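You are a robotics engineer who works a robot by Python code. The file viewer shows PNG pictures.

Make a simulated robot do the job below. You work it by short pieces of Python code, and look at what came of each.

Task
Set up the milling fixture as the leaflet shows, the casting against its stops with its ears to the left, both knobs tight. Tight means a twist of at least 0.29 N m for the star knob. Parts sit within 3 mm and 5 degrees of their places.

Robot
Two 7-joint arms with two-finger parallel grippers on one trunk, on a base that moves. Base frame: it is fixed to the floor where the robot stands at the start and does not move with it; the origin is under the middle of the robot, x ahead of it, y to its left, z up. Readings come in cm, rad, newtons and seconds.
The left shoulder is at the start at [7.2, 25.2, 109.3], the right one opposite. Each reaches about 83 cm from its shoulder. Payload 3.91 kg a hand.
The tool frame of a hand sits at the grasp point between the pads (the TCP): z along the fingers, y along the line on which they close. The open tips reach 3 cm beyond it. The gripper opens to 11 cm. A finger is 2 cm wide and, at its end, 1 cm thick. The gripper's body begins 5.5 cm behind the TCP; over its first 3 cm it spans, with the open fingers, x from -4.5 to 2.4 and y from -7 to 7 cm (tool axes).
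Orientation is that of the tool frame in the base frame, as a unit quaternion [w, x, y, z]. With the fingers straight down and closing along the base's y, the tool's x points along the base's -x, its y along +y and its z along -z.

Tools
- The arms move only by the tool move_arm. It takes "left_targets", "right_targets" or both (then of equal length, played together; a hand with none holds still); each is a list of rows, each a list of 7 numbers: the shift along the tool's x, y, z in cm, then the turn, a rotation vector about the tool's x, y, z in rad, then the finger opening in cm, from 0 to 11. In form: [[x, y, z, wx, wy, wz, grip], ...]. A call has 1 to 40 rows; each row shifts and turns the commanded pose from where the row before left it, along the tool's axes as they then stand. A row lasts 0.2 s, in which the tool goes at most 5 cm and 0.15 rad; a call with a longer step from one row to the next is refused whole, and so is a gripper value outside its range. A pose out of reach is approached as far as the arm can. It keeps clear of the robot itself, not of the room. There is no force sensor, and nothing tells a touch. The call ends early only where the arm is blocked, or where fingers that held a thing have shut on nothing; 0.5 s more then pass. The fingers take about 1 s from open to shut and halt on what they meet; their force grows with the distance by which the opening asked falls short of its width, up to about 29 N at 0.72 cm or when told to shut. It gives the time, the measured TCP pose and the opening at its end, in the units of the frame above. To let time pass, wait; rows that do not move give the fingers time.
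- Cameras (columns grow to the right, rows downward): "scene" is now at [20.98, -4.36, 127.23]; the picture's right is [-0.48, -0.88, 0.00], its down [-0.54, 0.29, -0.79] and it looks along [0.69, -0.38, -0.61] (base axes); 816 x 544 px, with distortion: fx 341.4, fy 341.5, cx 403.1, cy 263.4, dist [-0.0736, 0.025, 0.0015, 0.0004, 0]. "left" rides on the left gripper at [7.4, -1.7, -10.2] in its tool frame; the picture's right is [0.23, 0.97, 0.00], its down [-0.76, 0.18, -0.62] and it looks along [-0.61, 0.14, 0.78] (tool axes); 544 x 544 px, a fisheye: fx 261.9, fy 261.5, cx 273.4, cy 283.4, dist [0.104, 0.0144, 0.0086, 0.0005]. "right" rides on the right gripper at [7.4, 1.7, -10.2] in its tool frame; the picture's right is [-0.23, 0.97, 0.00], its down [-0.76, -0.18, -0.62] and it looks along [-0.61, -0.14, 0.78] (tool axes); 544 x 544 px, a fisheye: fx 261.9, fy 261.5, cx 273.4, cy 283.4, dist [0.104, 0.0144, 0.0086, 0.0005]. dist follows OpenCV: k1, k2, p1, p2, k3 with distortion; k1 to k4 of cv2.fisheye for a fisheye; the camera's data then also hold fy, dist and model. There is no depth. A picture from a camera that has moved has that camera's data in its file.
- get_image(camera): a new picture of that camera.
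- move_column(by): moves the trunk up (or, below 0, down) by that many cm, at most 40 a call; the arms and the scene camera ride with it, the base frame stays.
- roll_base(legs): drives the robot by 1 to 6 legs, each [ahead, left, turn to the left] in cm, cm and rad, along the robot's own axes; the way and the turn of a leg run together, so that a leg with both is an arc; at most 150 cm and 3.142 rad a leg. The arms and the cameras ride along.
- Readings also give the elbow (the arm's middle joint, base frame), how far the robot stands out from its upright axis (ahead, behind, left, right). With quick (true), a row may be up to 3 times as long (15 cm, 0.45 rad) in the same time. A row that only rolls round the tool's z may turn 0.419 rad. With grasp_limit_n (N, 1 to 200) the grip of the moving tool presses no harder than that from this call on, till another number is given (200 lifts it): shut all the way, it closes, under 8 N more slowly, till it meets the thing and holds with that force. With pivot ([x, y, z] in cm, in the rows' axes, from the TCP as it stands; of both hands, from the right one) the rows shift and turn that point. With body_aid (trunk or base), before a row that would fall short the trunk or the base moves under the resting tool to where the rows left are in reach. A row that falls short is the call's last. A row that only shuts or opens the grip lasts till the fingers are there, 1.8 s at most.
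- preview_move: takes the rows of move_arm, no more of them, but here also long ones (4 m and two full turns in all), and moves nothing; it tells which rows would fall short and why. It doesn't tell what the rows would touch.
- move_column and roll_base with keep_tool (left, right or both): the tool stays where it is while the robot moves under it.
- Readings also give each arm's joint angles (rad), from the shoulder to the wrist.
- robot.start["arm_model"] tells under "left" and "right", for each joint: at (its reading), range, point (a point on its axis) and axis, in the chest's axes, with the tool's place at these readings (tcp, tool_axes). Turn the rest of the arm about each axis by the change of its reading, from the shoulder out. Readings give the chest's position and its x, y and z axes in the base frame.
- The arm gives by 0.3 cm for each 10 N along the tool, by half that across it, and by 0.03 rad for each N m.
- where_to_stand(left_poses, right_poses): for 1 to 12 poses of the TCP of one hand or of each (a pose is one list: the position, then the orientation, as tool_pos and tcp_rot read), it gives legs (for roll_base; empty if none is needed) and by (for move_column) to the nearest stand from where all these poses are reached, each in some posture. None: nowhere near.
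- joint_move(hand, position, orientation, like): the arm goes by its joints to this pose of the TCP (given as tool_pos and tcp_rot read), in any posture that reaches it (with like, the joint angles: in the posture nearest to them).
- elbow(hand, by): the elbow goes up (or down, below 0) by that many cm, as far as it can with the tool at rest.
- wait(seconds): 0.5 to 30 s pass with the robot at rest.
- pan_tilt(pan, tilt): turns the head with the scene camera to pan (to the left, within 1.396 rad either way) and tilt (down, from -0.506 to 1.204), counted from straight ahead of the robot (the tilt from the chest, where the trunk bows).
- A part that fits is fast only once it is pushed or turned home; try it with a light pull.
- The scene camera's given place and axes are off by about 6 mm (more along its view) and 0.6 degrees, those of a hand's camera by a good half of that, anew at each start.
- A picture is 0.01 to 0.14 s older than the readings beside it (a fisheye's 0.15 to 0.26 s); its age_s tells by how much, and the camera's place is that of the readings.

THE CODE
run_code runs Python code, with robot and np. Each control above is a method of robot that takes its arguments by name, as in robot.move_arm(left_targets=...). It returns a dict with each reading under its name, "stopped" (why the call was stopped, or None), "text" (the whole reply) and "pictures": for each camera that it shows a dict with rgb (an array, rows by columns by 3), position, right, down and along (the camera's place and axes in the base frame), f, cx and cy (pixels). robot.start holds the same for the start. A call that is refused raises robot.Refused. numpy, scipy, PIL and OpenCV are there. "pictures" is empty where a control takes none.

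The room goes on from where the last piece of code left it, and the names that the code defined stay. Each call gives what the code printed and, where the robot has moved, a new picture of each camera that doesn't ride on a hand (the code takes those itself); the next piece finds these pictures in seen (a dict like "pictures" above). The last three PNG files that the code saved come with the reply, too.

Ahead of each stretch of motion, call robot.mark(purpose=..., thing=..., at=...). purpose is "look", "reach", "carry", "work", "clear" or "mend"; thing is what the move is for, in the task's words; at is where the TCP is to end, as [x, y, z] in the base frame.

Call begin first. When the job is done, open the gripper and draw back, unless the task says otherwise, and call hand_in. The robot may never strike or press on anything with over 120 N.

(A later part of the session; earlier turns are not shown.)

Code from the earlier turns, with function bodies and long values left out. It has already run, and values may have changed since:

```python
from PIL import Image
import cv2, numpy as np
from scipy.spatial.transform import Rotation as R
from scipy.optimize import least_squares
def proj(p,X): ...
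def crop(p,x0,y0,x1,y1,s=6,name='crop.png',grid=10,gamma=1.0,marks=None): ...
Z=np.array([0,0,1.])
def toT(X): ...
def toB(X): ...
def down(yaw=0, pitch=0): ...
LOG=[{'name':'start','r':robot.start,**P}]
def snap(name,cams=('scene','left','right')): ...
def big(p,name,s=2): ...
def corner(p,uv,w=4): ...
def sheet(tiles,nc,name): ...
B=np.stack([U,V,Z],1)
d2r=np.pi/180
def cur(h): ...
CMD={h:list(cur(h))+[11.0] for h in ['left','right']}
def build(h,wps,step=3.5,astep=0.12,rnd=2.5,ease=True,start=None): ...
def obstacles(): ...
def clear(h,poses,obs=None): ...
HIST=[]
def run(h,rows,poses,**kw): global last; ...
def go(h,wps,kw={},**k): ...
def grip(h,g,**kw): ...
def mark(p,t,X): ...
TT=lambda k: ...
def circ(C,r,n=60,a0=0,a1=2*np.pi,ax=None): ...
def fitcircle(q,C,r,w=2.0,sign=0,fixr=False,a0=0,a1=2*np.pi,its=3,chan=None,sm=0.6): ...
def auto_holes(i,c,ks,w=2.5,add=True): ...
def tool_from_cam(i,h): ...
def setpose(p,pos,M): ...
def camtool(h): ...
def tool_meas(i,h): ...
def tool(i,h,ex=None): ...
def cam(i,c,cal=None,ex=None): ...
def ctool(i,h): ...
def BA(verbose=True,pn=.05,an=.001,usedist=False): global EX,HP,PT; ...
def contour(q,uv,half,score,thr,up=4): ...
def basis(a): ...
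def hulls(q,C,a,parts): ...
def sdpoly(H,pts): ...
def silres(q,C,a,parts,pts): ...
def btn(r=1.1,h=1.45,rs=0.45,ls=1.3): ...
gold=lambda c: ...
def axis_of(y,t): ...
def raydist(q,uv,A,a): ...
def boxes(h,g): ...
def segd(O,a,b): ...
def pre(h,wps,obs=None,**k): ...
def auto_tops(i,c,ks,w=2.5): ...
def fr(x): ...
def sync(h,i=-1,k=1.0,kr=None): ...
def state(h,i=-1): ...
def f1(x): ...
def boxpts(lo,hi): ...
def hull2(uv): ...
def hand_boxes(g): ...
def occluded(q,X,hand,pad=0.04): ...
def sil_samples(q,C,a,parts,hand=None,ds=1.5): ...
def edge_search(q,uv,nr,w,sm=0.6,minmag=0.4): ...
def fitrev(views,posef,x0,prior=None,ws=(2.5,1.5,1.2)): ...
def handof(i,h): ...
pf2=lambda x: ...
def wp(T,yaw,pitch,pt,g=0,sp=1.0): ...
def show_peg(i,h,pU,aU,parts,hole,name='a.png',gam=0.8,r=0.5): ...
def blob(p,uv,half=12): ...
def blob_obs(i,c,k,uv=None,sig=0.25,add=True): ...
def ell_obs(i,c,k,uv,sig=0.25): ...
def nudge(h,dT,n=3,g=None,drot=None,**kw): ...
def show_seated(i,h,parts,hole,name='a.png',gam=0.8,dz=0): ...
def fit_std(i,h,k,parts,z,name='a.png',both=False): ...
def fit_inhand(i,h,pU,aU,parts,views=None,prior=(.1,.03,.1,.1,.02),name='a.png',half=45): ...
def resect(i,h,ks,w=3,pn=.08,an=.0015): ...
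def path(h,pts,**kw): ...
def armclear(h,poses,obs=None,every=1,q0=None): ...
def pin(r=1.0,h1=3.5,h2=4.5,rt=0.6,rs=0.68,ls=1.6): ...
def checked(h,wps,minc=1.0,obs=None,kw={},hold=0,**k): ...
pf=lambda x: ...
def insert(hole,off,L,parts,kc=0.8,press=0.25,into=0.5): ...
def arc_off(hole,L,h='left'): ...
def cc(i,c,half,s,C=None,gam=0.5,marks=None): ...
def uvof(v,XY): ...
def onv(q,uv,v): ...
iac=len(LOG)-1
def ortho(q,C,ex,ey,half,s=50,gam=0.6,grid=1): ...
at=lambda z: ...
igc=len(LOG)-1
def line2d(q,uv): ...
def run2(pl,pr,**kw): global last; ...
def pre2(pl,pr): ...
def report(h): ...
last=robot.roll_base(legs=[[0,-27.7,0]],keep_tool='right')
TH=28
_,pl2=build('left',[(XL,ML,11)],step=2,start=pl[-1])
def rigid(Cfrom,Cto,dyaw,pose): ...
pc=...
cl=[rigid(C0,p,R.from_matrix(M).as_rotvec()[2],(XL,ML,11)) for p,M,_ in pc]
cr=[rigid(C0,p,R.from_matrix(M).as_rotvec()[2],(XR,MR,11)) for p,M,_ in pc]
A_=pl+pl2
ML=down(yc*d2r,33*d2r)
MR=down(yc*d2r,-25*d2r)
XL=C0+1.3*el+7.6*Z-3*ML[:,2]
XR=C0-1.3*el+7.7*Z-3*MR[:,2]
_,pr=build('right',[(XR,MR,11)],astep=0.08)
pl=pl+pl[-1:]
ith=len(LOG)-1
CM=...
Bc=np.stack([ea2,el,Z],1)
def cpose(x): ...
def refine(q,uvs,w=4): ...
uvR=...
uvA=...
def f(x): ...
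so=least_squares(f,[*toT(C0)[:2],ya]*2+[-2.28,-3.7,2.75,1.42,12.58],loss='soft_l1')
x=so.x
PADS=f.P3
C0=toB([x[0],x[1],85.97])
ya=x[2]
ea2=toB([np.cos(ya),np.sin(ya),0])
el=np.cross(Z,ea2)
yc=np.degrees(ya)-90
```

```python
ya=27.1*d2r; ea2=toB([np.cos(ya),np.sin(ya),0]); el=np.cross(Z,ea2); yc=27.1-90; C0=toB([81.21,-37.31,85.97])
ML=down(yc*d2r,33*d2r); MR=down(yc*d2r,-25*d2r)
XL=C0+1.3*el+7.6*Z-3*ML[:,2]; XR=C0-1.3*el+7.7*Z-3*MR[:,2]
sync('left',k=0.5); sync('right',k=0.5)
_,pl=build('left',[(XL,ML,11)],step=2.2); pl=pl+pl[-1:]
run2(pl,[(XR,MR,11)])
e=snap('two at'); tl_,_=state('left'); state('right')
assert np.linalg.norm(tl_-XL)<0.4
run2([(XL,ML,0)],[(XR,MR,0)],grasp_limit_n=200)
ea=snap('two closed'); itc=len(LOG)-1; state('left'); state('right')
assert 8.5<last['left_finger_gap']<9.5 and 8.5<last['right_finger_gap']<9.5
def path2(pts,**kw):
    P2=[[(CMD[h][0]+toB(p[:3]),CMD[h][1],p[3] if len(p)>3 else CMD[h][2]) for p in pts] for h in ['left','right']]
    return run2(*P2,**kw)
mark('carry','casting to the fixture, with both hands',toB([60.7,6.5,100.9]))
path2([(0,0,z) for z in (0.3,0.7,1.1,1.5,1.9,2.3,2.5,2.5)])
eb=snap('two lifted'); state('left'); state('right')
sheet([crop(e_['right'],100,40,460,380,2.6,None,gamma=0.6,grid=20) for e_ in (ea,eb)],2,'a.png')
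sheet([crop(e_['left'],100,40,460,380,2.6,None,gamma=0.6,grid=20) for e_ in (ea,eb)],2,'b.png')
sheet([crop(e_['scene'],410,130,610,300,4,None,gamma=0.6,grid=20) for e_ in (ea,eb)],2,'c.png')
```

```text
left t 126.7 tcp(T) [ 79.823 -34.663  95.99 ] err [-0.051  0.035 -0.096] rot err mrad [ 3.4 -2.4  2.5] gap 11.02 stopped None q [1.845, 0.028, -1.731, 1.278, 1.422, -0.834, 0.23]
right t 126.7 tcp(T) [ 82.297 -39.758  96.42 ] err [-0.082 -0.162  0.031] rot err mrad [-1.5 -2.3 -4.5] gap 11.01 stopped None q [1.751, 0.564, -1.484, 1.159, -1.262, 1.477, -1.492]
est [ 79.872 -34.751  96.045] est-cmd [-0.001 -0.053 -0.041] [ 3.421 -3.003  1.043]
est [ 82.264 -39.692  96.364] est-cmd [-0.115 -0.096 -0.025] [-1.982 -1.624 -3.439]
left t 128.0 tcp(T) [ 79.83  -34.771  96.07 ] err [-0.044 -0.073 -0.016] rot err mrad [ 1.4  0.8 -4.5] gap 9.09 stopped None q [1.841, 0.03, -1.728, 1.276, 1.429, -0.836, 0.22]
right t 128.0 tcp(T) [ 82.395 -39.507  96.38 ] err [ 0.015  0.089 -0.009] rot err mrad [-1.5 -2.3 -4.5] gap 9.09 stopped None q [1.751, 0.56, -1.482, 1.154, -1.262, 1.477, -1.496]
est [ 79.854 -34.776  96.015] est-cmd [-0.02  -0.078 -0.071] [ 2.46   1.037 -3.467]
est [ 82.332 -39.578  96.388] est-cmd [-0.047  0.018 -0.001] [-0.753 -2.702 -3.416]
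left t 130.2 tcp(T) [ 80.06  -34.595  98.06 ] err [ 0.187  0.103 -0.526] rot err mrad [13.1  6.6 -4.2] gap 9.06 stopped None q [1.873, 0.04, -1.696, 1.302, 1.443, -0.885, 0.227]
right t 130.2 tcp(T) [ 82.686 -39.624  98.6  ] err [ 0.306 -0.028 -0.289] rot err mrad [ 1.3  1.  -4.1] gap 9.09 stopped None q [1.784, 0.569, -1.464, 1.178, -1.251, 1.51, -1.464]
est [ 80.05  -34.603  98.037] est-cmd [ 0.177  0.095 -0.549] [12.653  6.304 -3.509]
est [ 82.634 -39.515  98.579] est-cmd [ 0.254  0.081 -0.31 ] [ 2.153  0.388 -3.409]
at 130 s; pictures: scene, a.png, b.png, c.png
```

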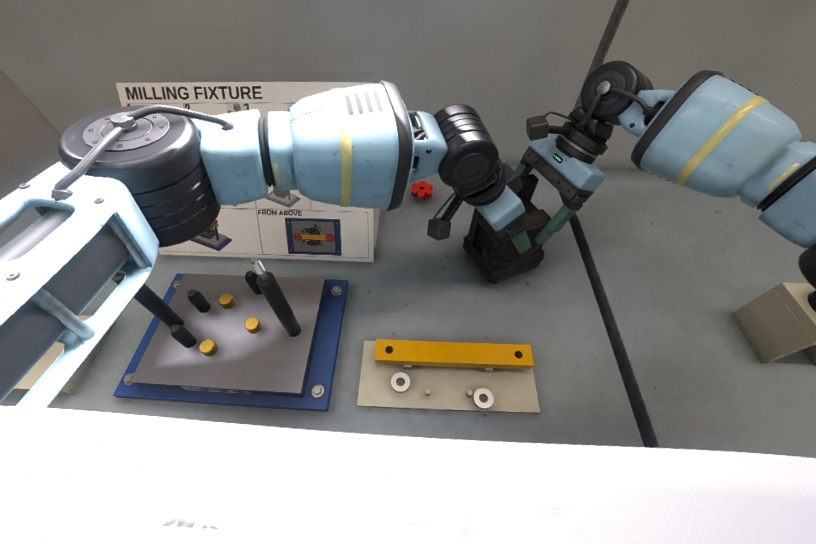

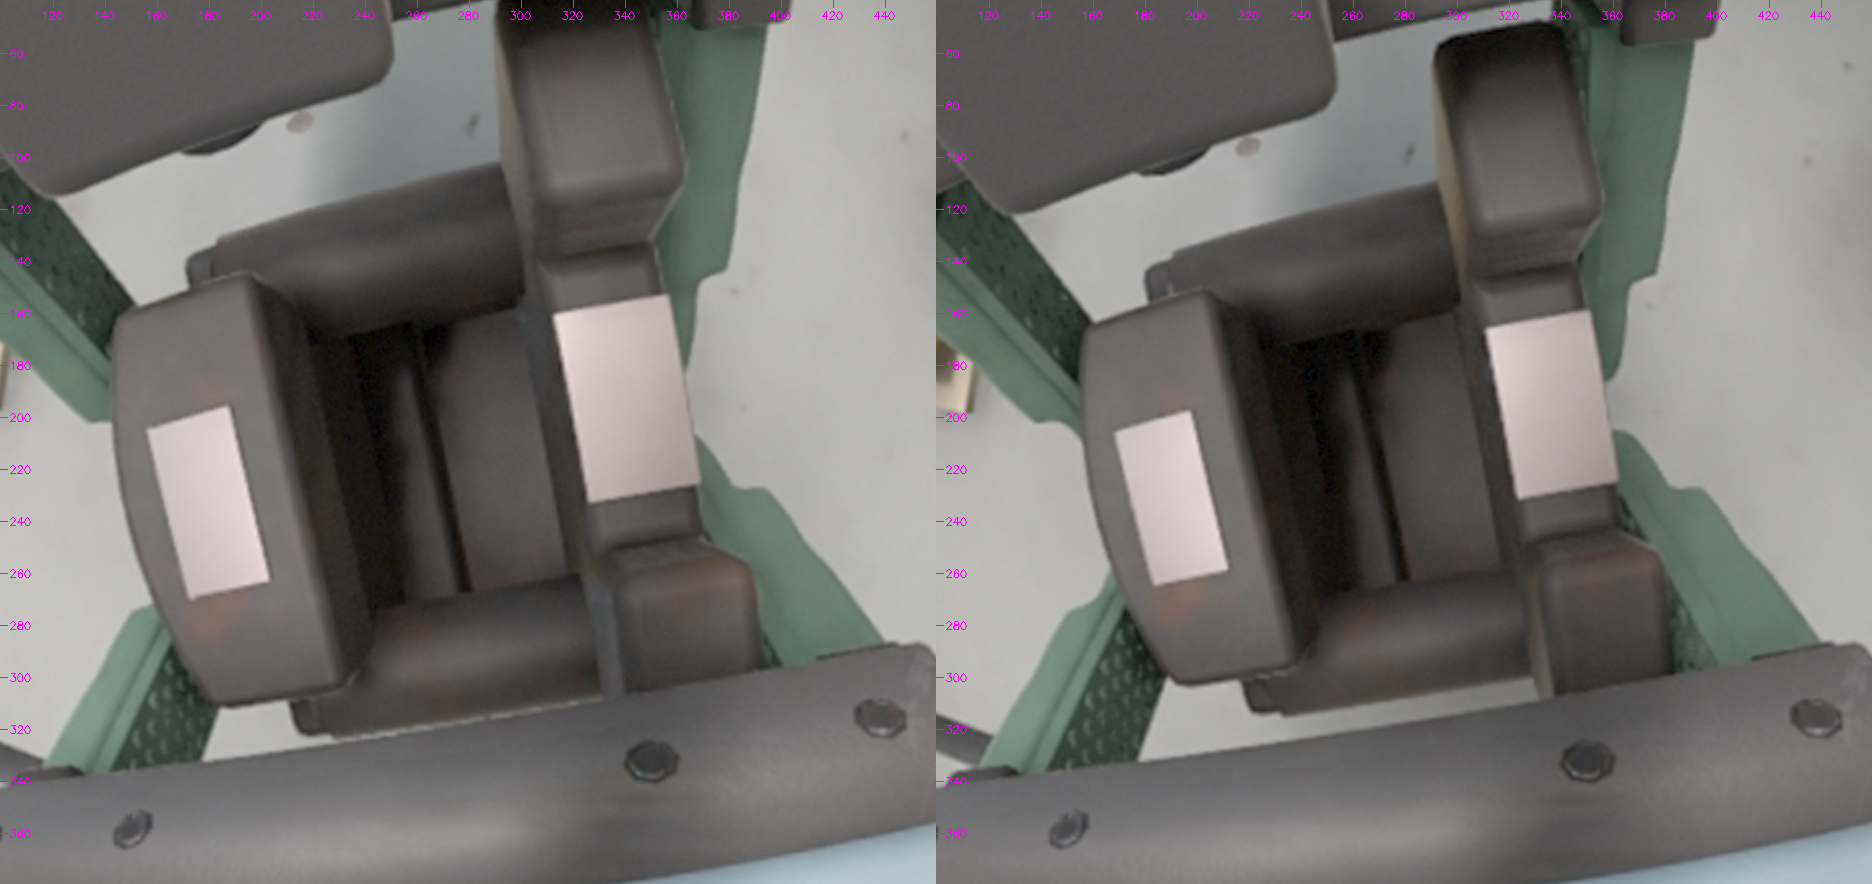

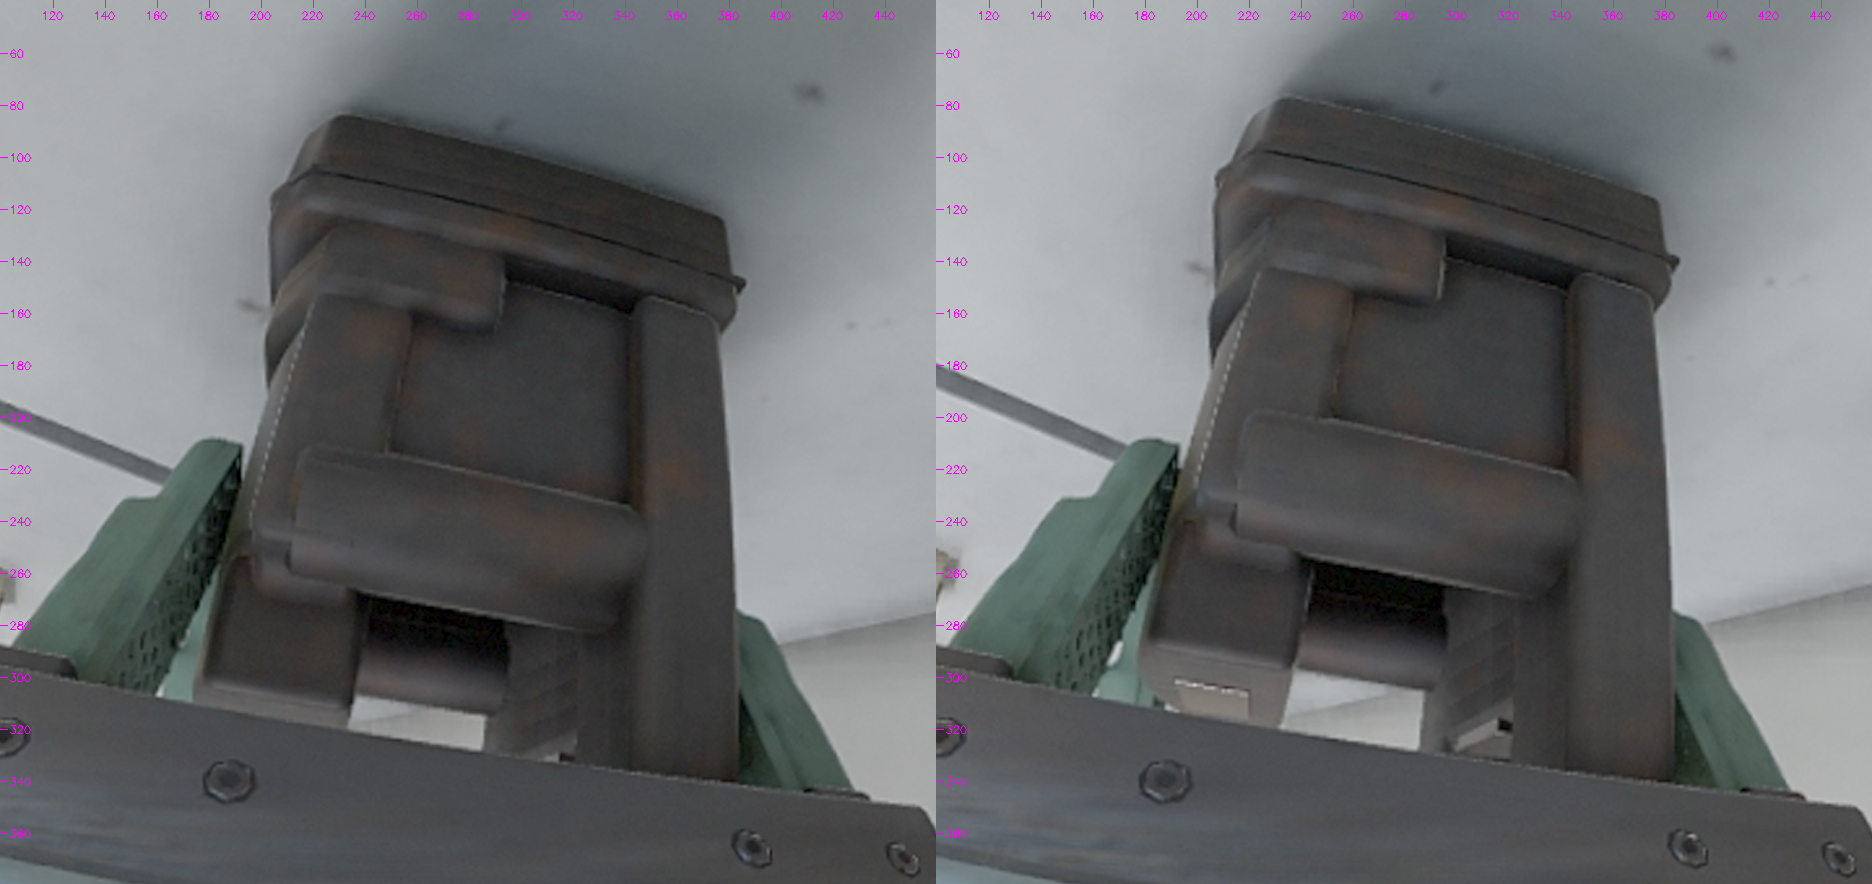

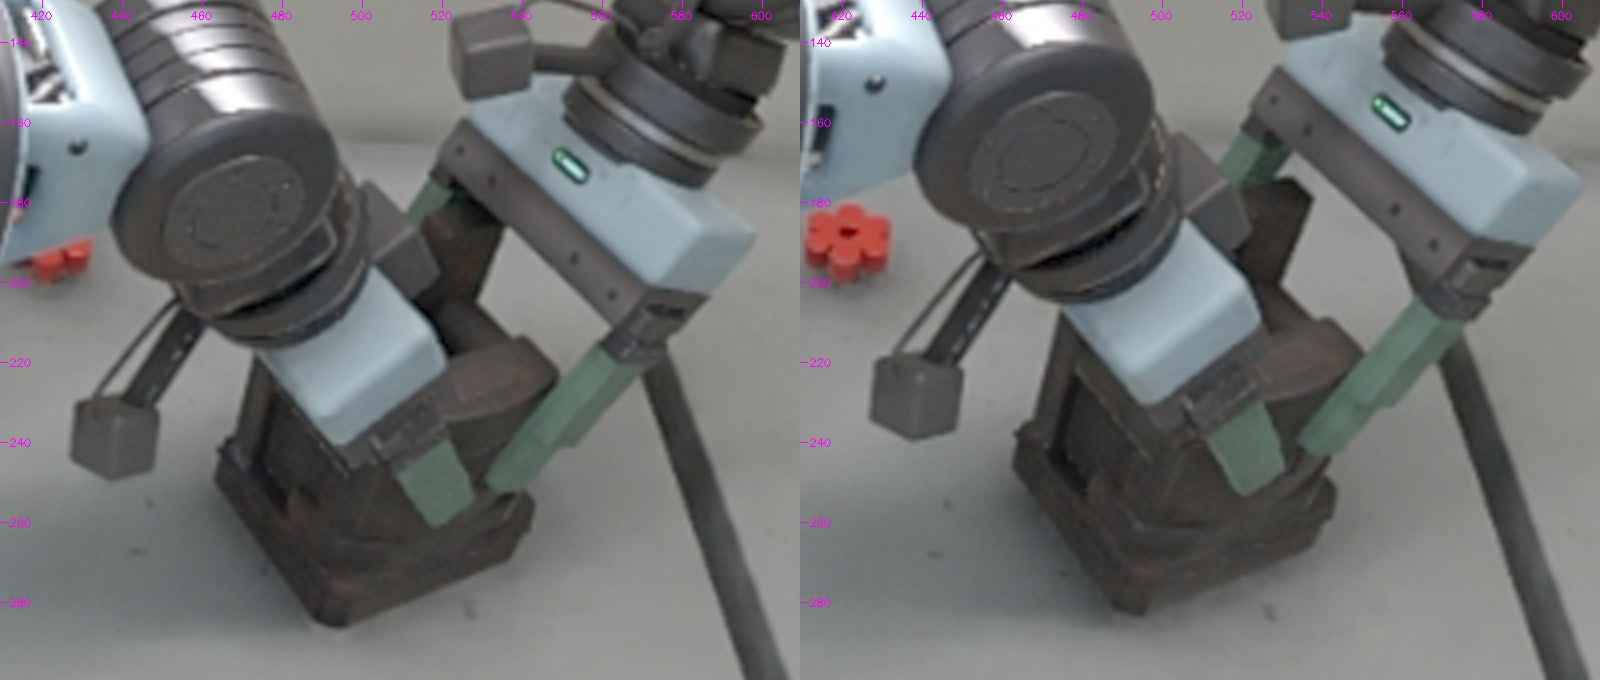

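```python
import inspect
e=snap('two lifted b')
for c in ['left','right']:
    a=LOG[55][c]['rgb']; b=LOG[56][c]['rgb']; d=LOG[57][c]['rgb']
    Image.fromarray(np.hstack([a,b,d])).save(c+'3.png')
    print(c,np.abs(b.astype(int)-d).mean())
print([l['name'] for l in LOG[54:]])
big(LOG[57]['scene'],'s.png',2)
print(e['ri']['text'])
```

```text
left 8.483636101499423
right 5.965337099913495
['two at', 'two closed', 'two lifted', 'two lifted b']
taken
at 130 s; pictures: left3.png, right3.png, s.png
```

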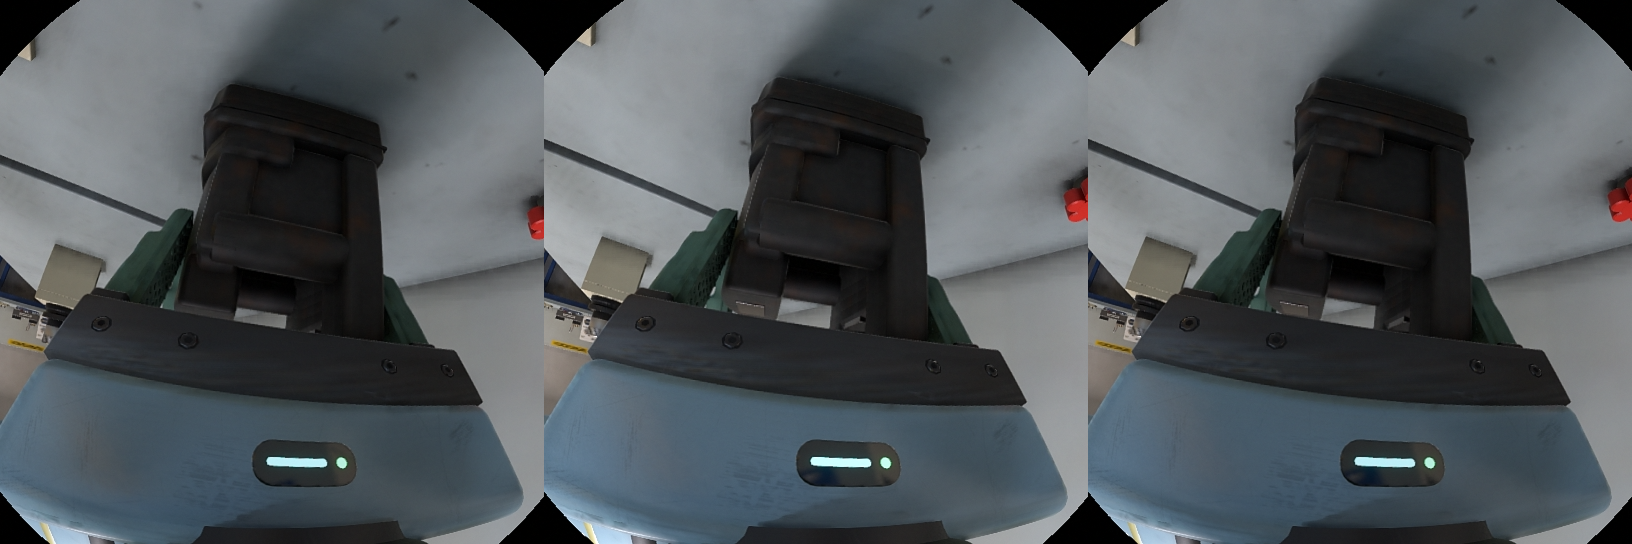

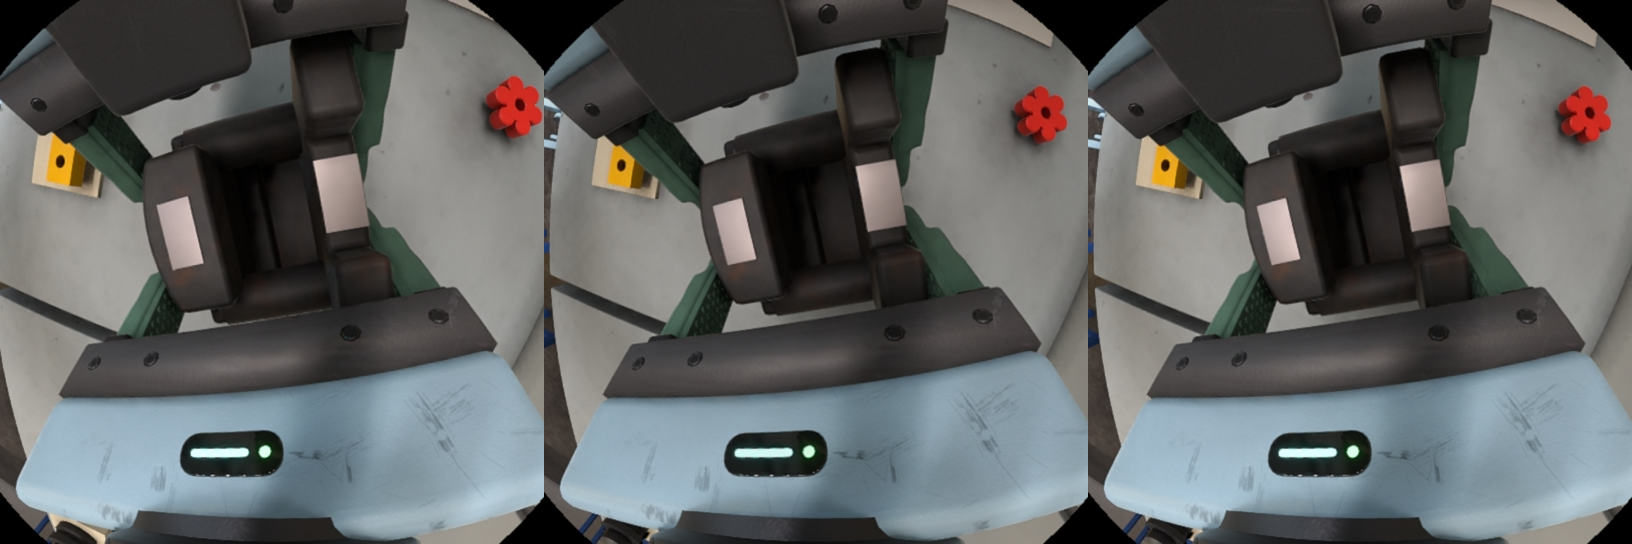

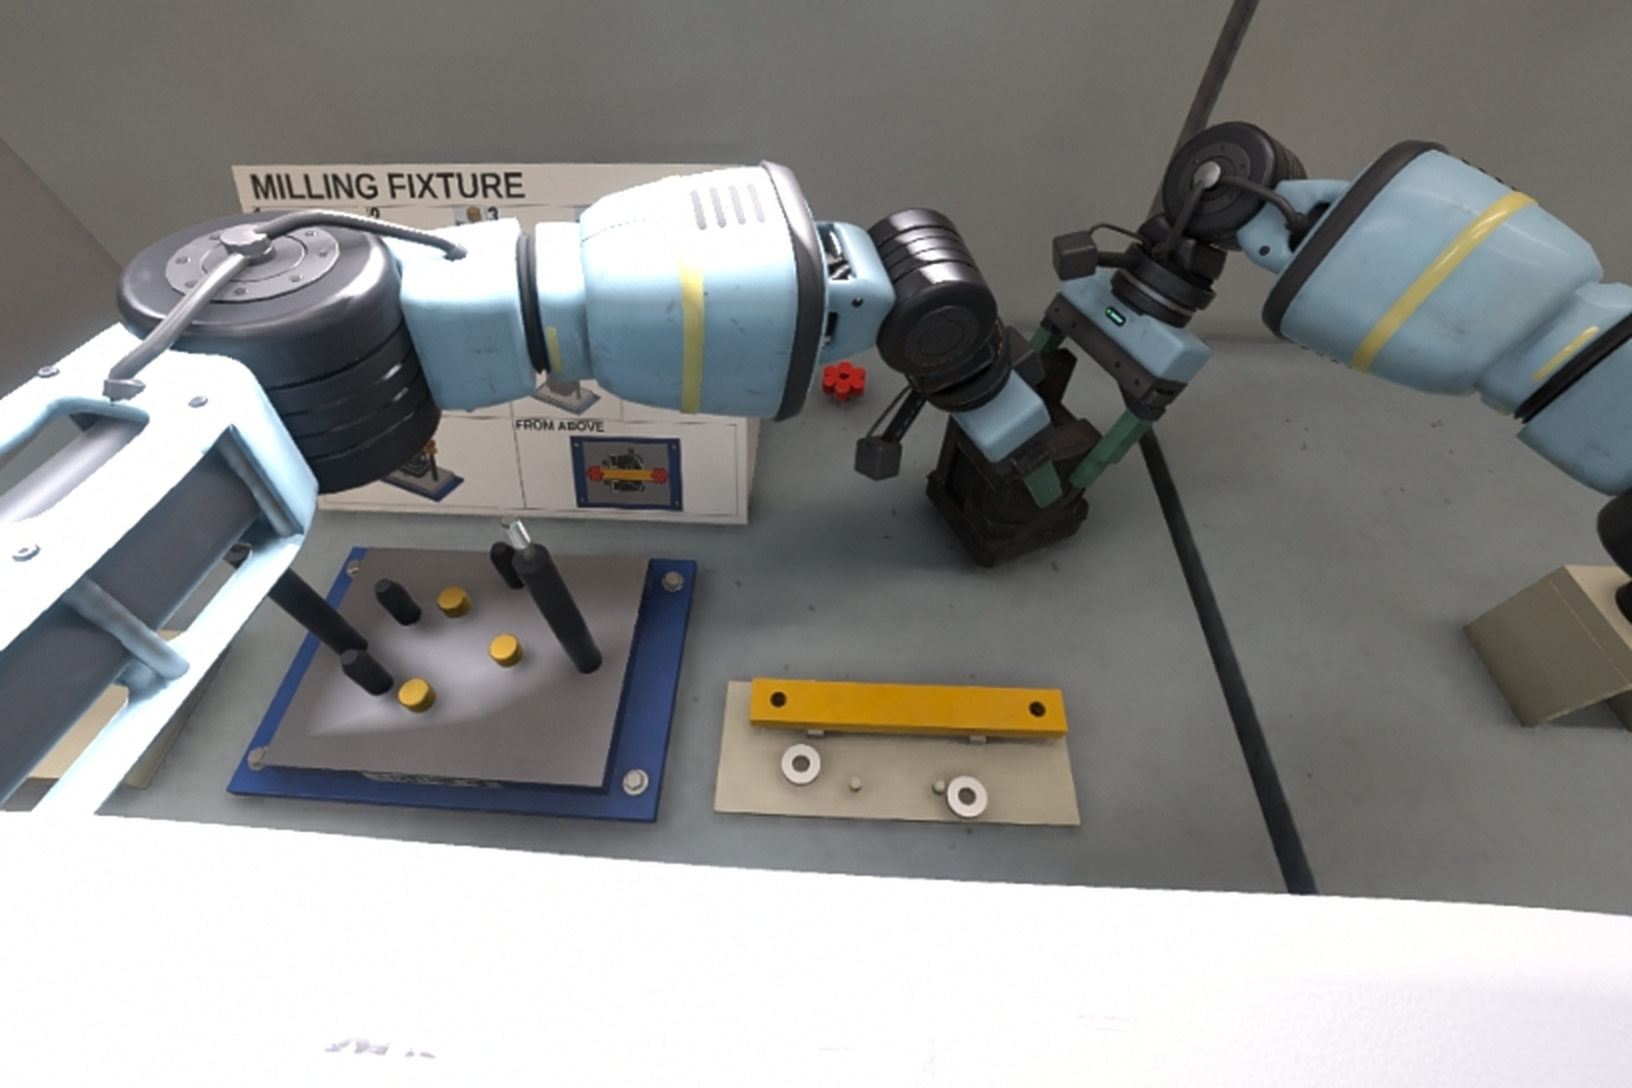

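```python
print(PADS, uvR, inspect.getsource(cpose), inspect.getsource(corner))
t=[crop(LOG[i]['scene'],450,150,570,300,s=5,name=None,gamma=0.55) for i in (55,57)]
sheet(t,2,'a.png')
t=[crop(LOG[i]['right'],130,130,400,330,s=3,name=None,gamma=0.8,grid=20) for i in (55,57)]
sheet(t,2,'b.png')
t=[crop(LOG[i]['left'],130,50,450,350,s=2.5,name=None,gamma=0.5,grid=20) for i in (55,57)]
sheet(t,2,'c.png')
```

```text
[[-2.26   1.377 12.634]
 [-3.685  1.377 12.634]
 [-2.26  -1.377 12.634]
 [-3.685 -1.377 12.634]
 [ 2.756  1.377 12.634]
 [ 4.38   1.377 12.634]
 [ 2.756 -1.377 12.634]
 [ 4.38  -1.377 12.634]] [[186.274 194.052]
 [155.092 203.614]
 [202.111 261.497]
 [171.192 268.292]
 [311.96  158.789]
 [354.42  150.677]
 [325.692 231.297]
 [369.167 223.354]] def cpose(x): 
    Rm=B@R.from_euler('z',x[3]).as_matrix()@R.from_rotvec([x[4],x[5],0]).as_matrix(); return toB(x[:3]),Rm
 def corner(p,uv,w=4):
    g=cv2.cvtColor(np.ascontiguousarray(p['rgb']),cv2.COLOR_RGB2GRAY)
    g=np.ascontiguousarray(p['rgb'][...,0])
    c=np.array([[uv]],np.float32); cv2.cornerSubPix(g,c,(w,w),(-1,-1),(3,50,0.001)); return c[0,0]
at 130 s; pictures: a.png, b.png, c.png
```

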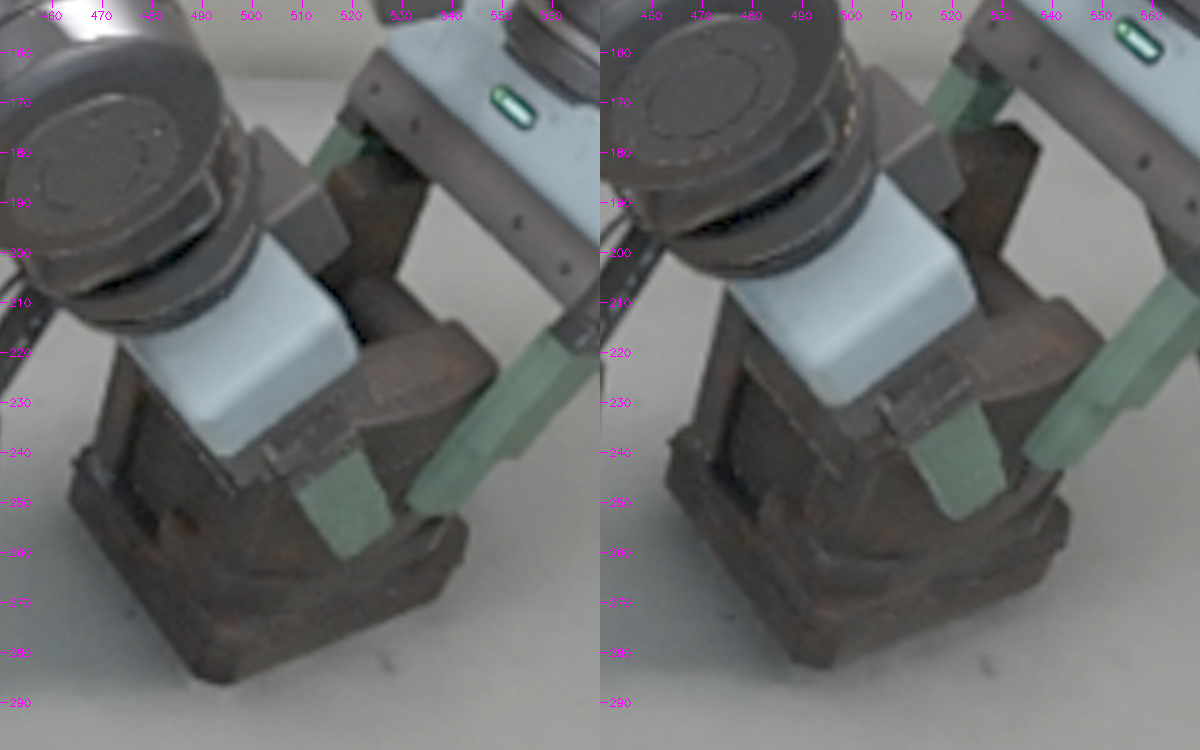

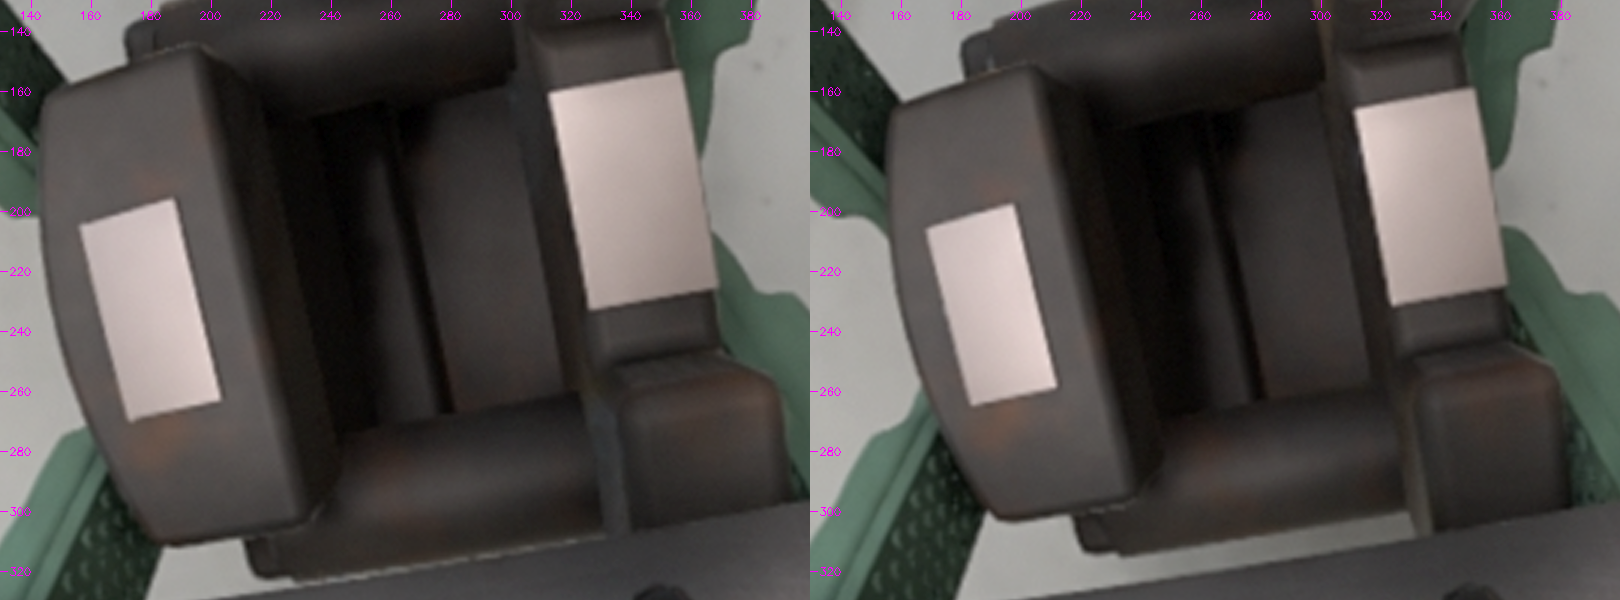

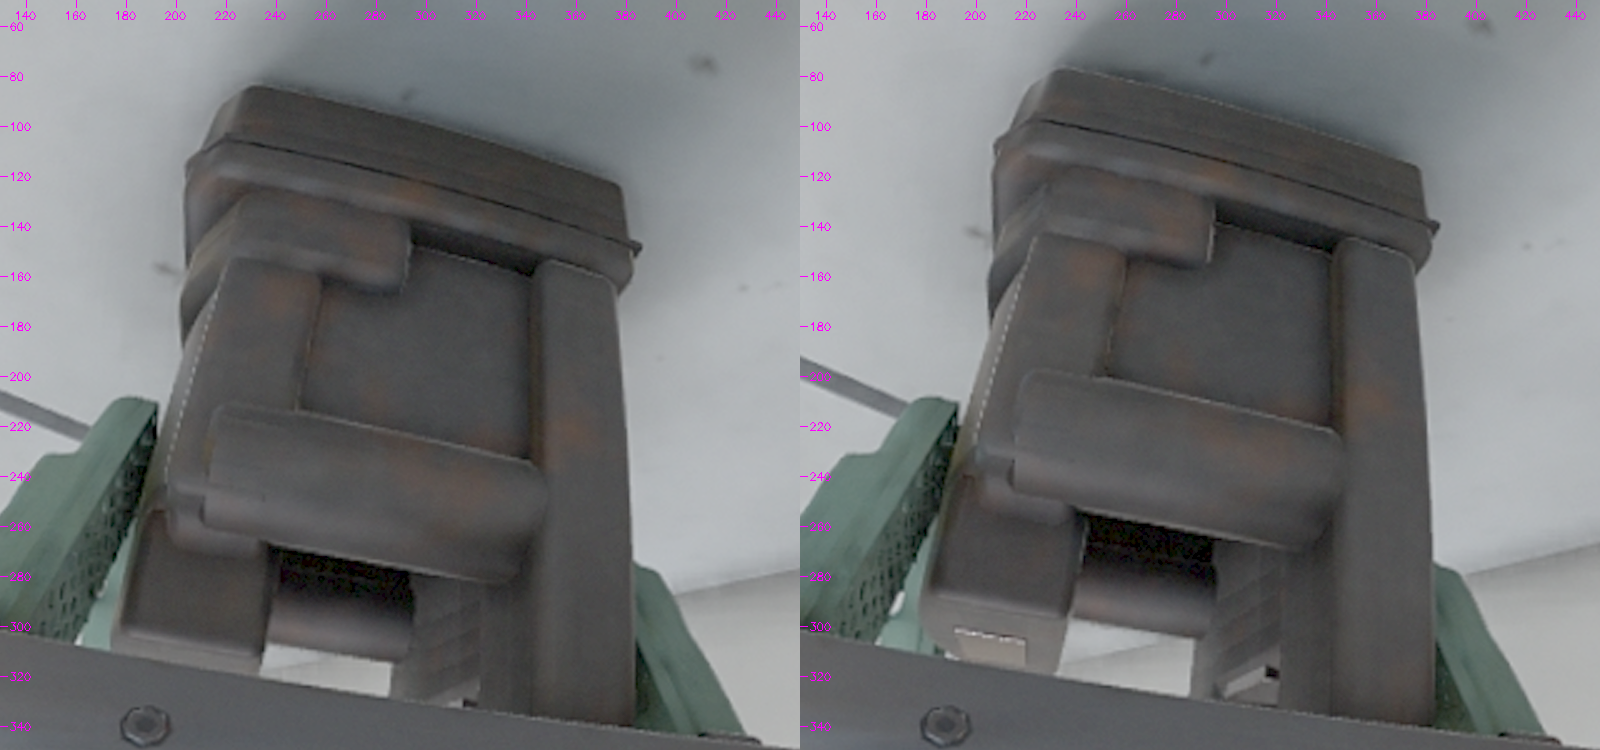

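```python
from scipy.optimize import least_squares
def padfit(i,uv0,x0,h='right',w=4):
    p=cam(i,h); uv=np.array([corner(LOG[i][h],u,w) for u in uv0])
    def res(x):
        t,Rm=cpose(x); return (proj(p,t+PADS@Rm.T)-uv).ravel()
    s=least_squares(res,x0); t,Rm=cpose(s.x); tt,M=tool(i,h)
    top=t+Rm@[0,0,12.634]
    print(i,'bottom',s.x[:3].round(2),'yaw/tilt',(s.x[3:]/d2r).round(2),'top',toT(top).round(2),'top in tool',(M.T@(top-tt)).round(3),'top-tcp',toT(top-tt).round(3),'rms',np.sqrt(np.mean(s.fun**2)).round(2))
    return s.x,uv
x0=np.r_[81.21,-37.31,85.97,27.1*d2r,0,0]
xa,ua=padfit(55,uvR+[1,1],x0)
u57=np.array([[198,197],[168,206],[211.5,258],[183,265],[311,165],[351,158.5],[323,231],[362,224]])
xb,ub=padfit(56,u57,x0); xc,uc=padfit(57,u57,x0)
for h in ['left','right']:
    for i in (54,55,56,57): print(h,i,toT(tool(i,h)[0]).round(2))
for hh in HIST[-4:]: print(hh[0],hh[2]['text'][:200])
print(LOG[55]['r']['time_s'],LOG[56]['r']['time_s'],LOG[56]['right']['age_s'],LOG[57]['right']['age_s'])
```

```text
55 bottom [ 81.35 -37.5   85.95] yaw/tilt [28.31 -1.23 -0.25] top [ 81.17 -37.28  98.58] top in tool [ 3.255  0.006 -0.903] top-tcp [-1.163  2.295  2.189] rms 0.83
56 bottom [ 81.6  -37.25  87.06] yaw/tilt [28.32 -0.36 -0.45] top [ 81.47 -37.22  99.69] top in tool [2.798 0.002 0.083] top-tcp [-1.161  2.291  1.113] rms 0.68
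57 bottom [ 81.59 -37.25  87.06] yaw/tilt [28.31 -0.36 -0.43] top [ 81.47 -37.22  99.69] top in tool [2.797 0.003 0.084] top-tcp [-1.16   2.291  1.111] rms 0.69
left 54 [ 79.87 -34.75  96.04]
left 55 [ 79.85 -34.78  96.01]
left 56 [ 80.05 -34.6   98.04]
left 57 [ 80.05 -34.6   98.04]
right 54 [ 82.26 -39.69  96.36]
right 55 [ 82.33 -39.58  96.39]
right 56 [ 82.63 -39.51  98.58]
right 57 [ 82.63 -39.51  98.58]
right time_s: 110.1
left_tool_pos: [78.06, -12.15, 103.91]
left_tcp_rot: [0.043, 0.32, 0.946, -0.011]
left_finger_gap: 5.95
left_joint angles: [2.194, 1.105, -1.822, 2.072, 1.609, -1.47, 0.965]
left_elbow: 
right time_s: 111.7
left_tool_pos: [78.07, -12.16, 103.91]
left_tcp_rot: [0.043, 0.32, 0.946, -0.011]
left_finger_gap: 5.95
left_joint angles: [2.197, 1.107, -1.822, 2.072, 1.609, -1.471, 0.965]
left_elbow:
right time_s: 112.8
left_tool_pos: [78.03, -12.16, 103.92]
left_tcp_rot: [0.043, 0.32, 0.946, -0.011]
left_finger_gap: 5.95
left_joint angles: [2.196, 1.107, -1.822, 2.072, 1.609, -1.471, 0.965]
left_elbow:
right time_s: 114.0
left_tool_pos: [78.2, -12.32, 104.0]
left_tcp_rot: [0.043, 0.32, 0.946, -0.011]
left_finger_gap: 5.95
left_joint angles: [2.199, 1.107, -1.82, 2.073, 1.611, -1.471, 0.965]
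left_elbow: [7
128.0 130.2 0.191 0.191
at 130 s; pictures: none, as the robot has not moved
```

```python
print(LOG[55]['r']['left_finger_gap'],LOG[55]['r']['right_finger_gap'])
last=robot.wait(seconds=1.0); snap('two wait')
xd,ud=padfit(-1,u57,x0)
print(last['time_s'],last['left_finger_gap'],last['right_finger_gap'])
state('left'); state('right');
```

```text
9.09 9.09
-1 bottom [ 81.14 -37.4   86.98] yaw/tilt [28.36  0.16  1.3 ] top [ 81.41 -37.29  99.61] top in tool [ 2.793 -0.001  0.119] top-tcp [-1.163  2.301  1.079] rms 1.38
131.2 9.08 9.08
est [ 80.077 -34.556  97.988] est-cmd [ 0.204  0.143 -0.598] [10.508  9.396 -4.682]
est [ 82.576 -39.596  98.532] est-cmd [ 0.196 -0.    -0.357] [ 0.612  4.383 -3.952]
at 131 s; pictures: scene
```

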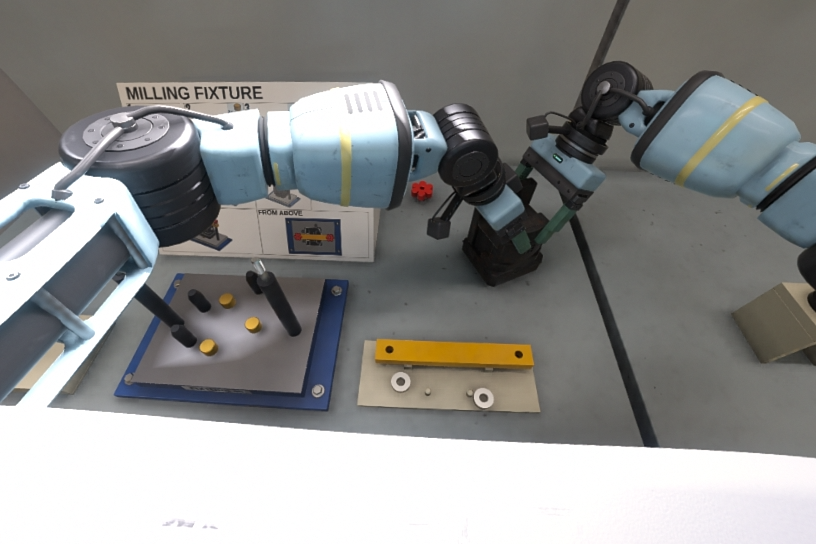

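```python
print((ud-uc).round(2))
def ecc(i,j,h,box):
    x0,y0,x1,y1=box
    a=cv2.cvtColor(np.ascontiguousarray(LOG[i][h]['rgb']),cv2.COLOR_RGB2GRAY).astype(np.float32); b=cv2.cvtColor(np.ascontiguousarray(LOG[j][h]['rgb']),cv2.COLOR_RGB2GRAY).astype(np.float32)
    W=np.array([[1,0,x0],[0,1,y0]],np.float32)
    cc,W=cv2.findTransformECC(a[y0:y1,x0:x1],b,W,cv2.MOTION_TRANSLATION,(3,200,1e-6),None,3)
    return cc,W[:,2]-[x0,y0]
for j in (56,58):
    print(j,ecc(57,j,'right',(160,190,220,275)),ecc(57,j,'right',(303,150,355,240)),ecc(57,j,'left',(200,220,360,305)))
```

```text
[[ 0.87 -0.66]
 [-2.18  0.2 ]
 [-0.29 -0.42]
 [-0.44  0.25]
 [-1.16  2.71]
 [ 0.26 -0.45]
 [-2.03 -1.95]
 [ 0.3  -0.54]]
56 (0.9998303751297731, array([0.017, 0.001])) (0.9998371017228337, array([-0.028,  0.004])) (0.9987797832735547, array([ 0.034, -0.025]))
58 (0.9567995478228746, array([ 6.841, -1.838])) (0.9598433754869409, array([-1.673,  1.923])) (0.9032947339615376, array([  2.051, -12.992]))
at 131 s; pictures: none, as the robot has not moved
```

```python
t=[crop(LOG[i]['scene'],450,150,570,300,s=4,name=None,gamma=0.55) for i in (55,57,58)]
sheet(t,3,'a.png')
t=[crop(LOG[i]['right'],130,130,400,330,s=3,name=None,gamma=0.8,grid=20) for i in (57,58)]
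sheet(t,2,'b.png')
t=[crop(LOG[i]['left'],130,50,450,350,s=2.5,name=None,gamma=0.5,grid=20) for i in (57,58)]
sheet(t,2,'c.png')
```

```text
at 131 s; pictures: a.png, b.png, c.png
```

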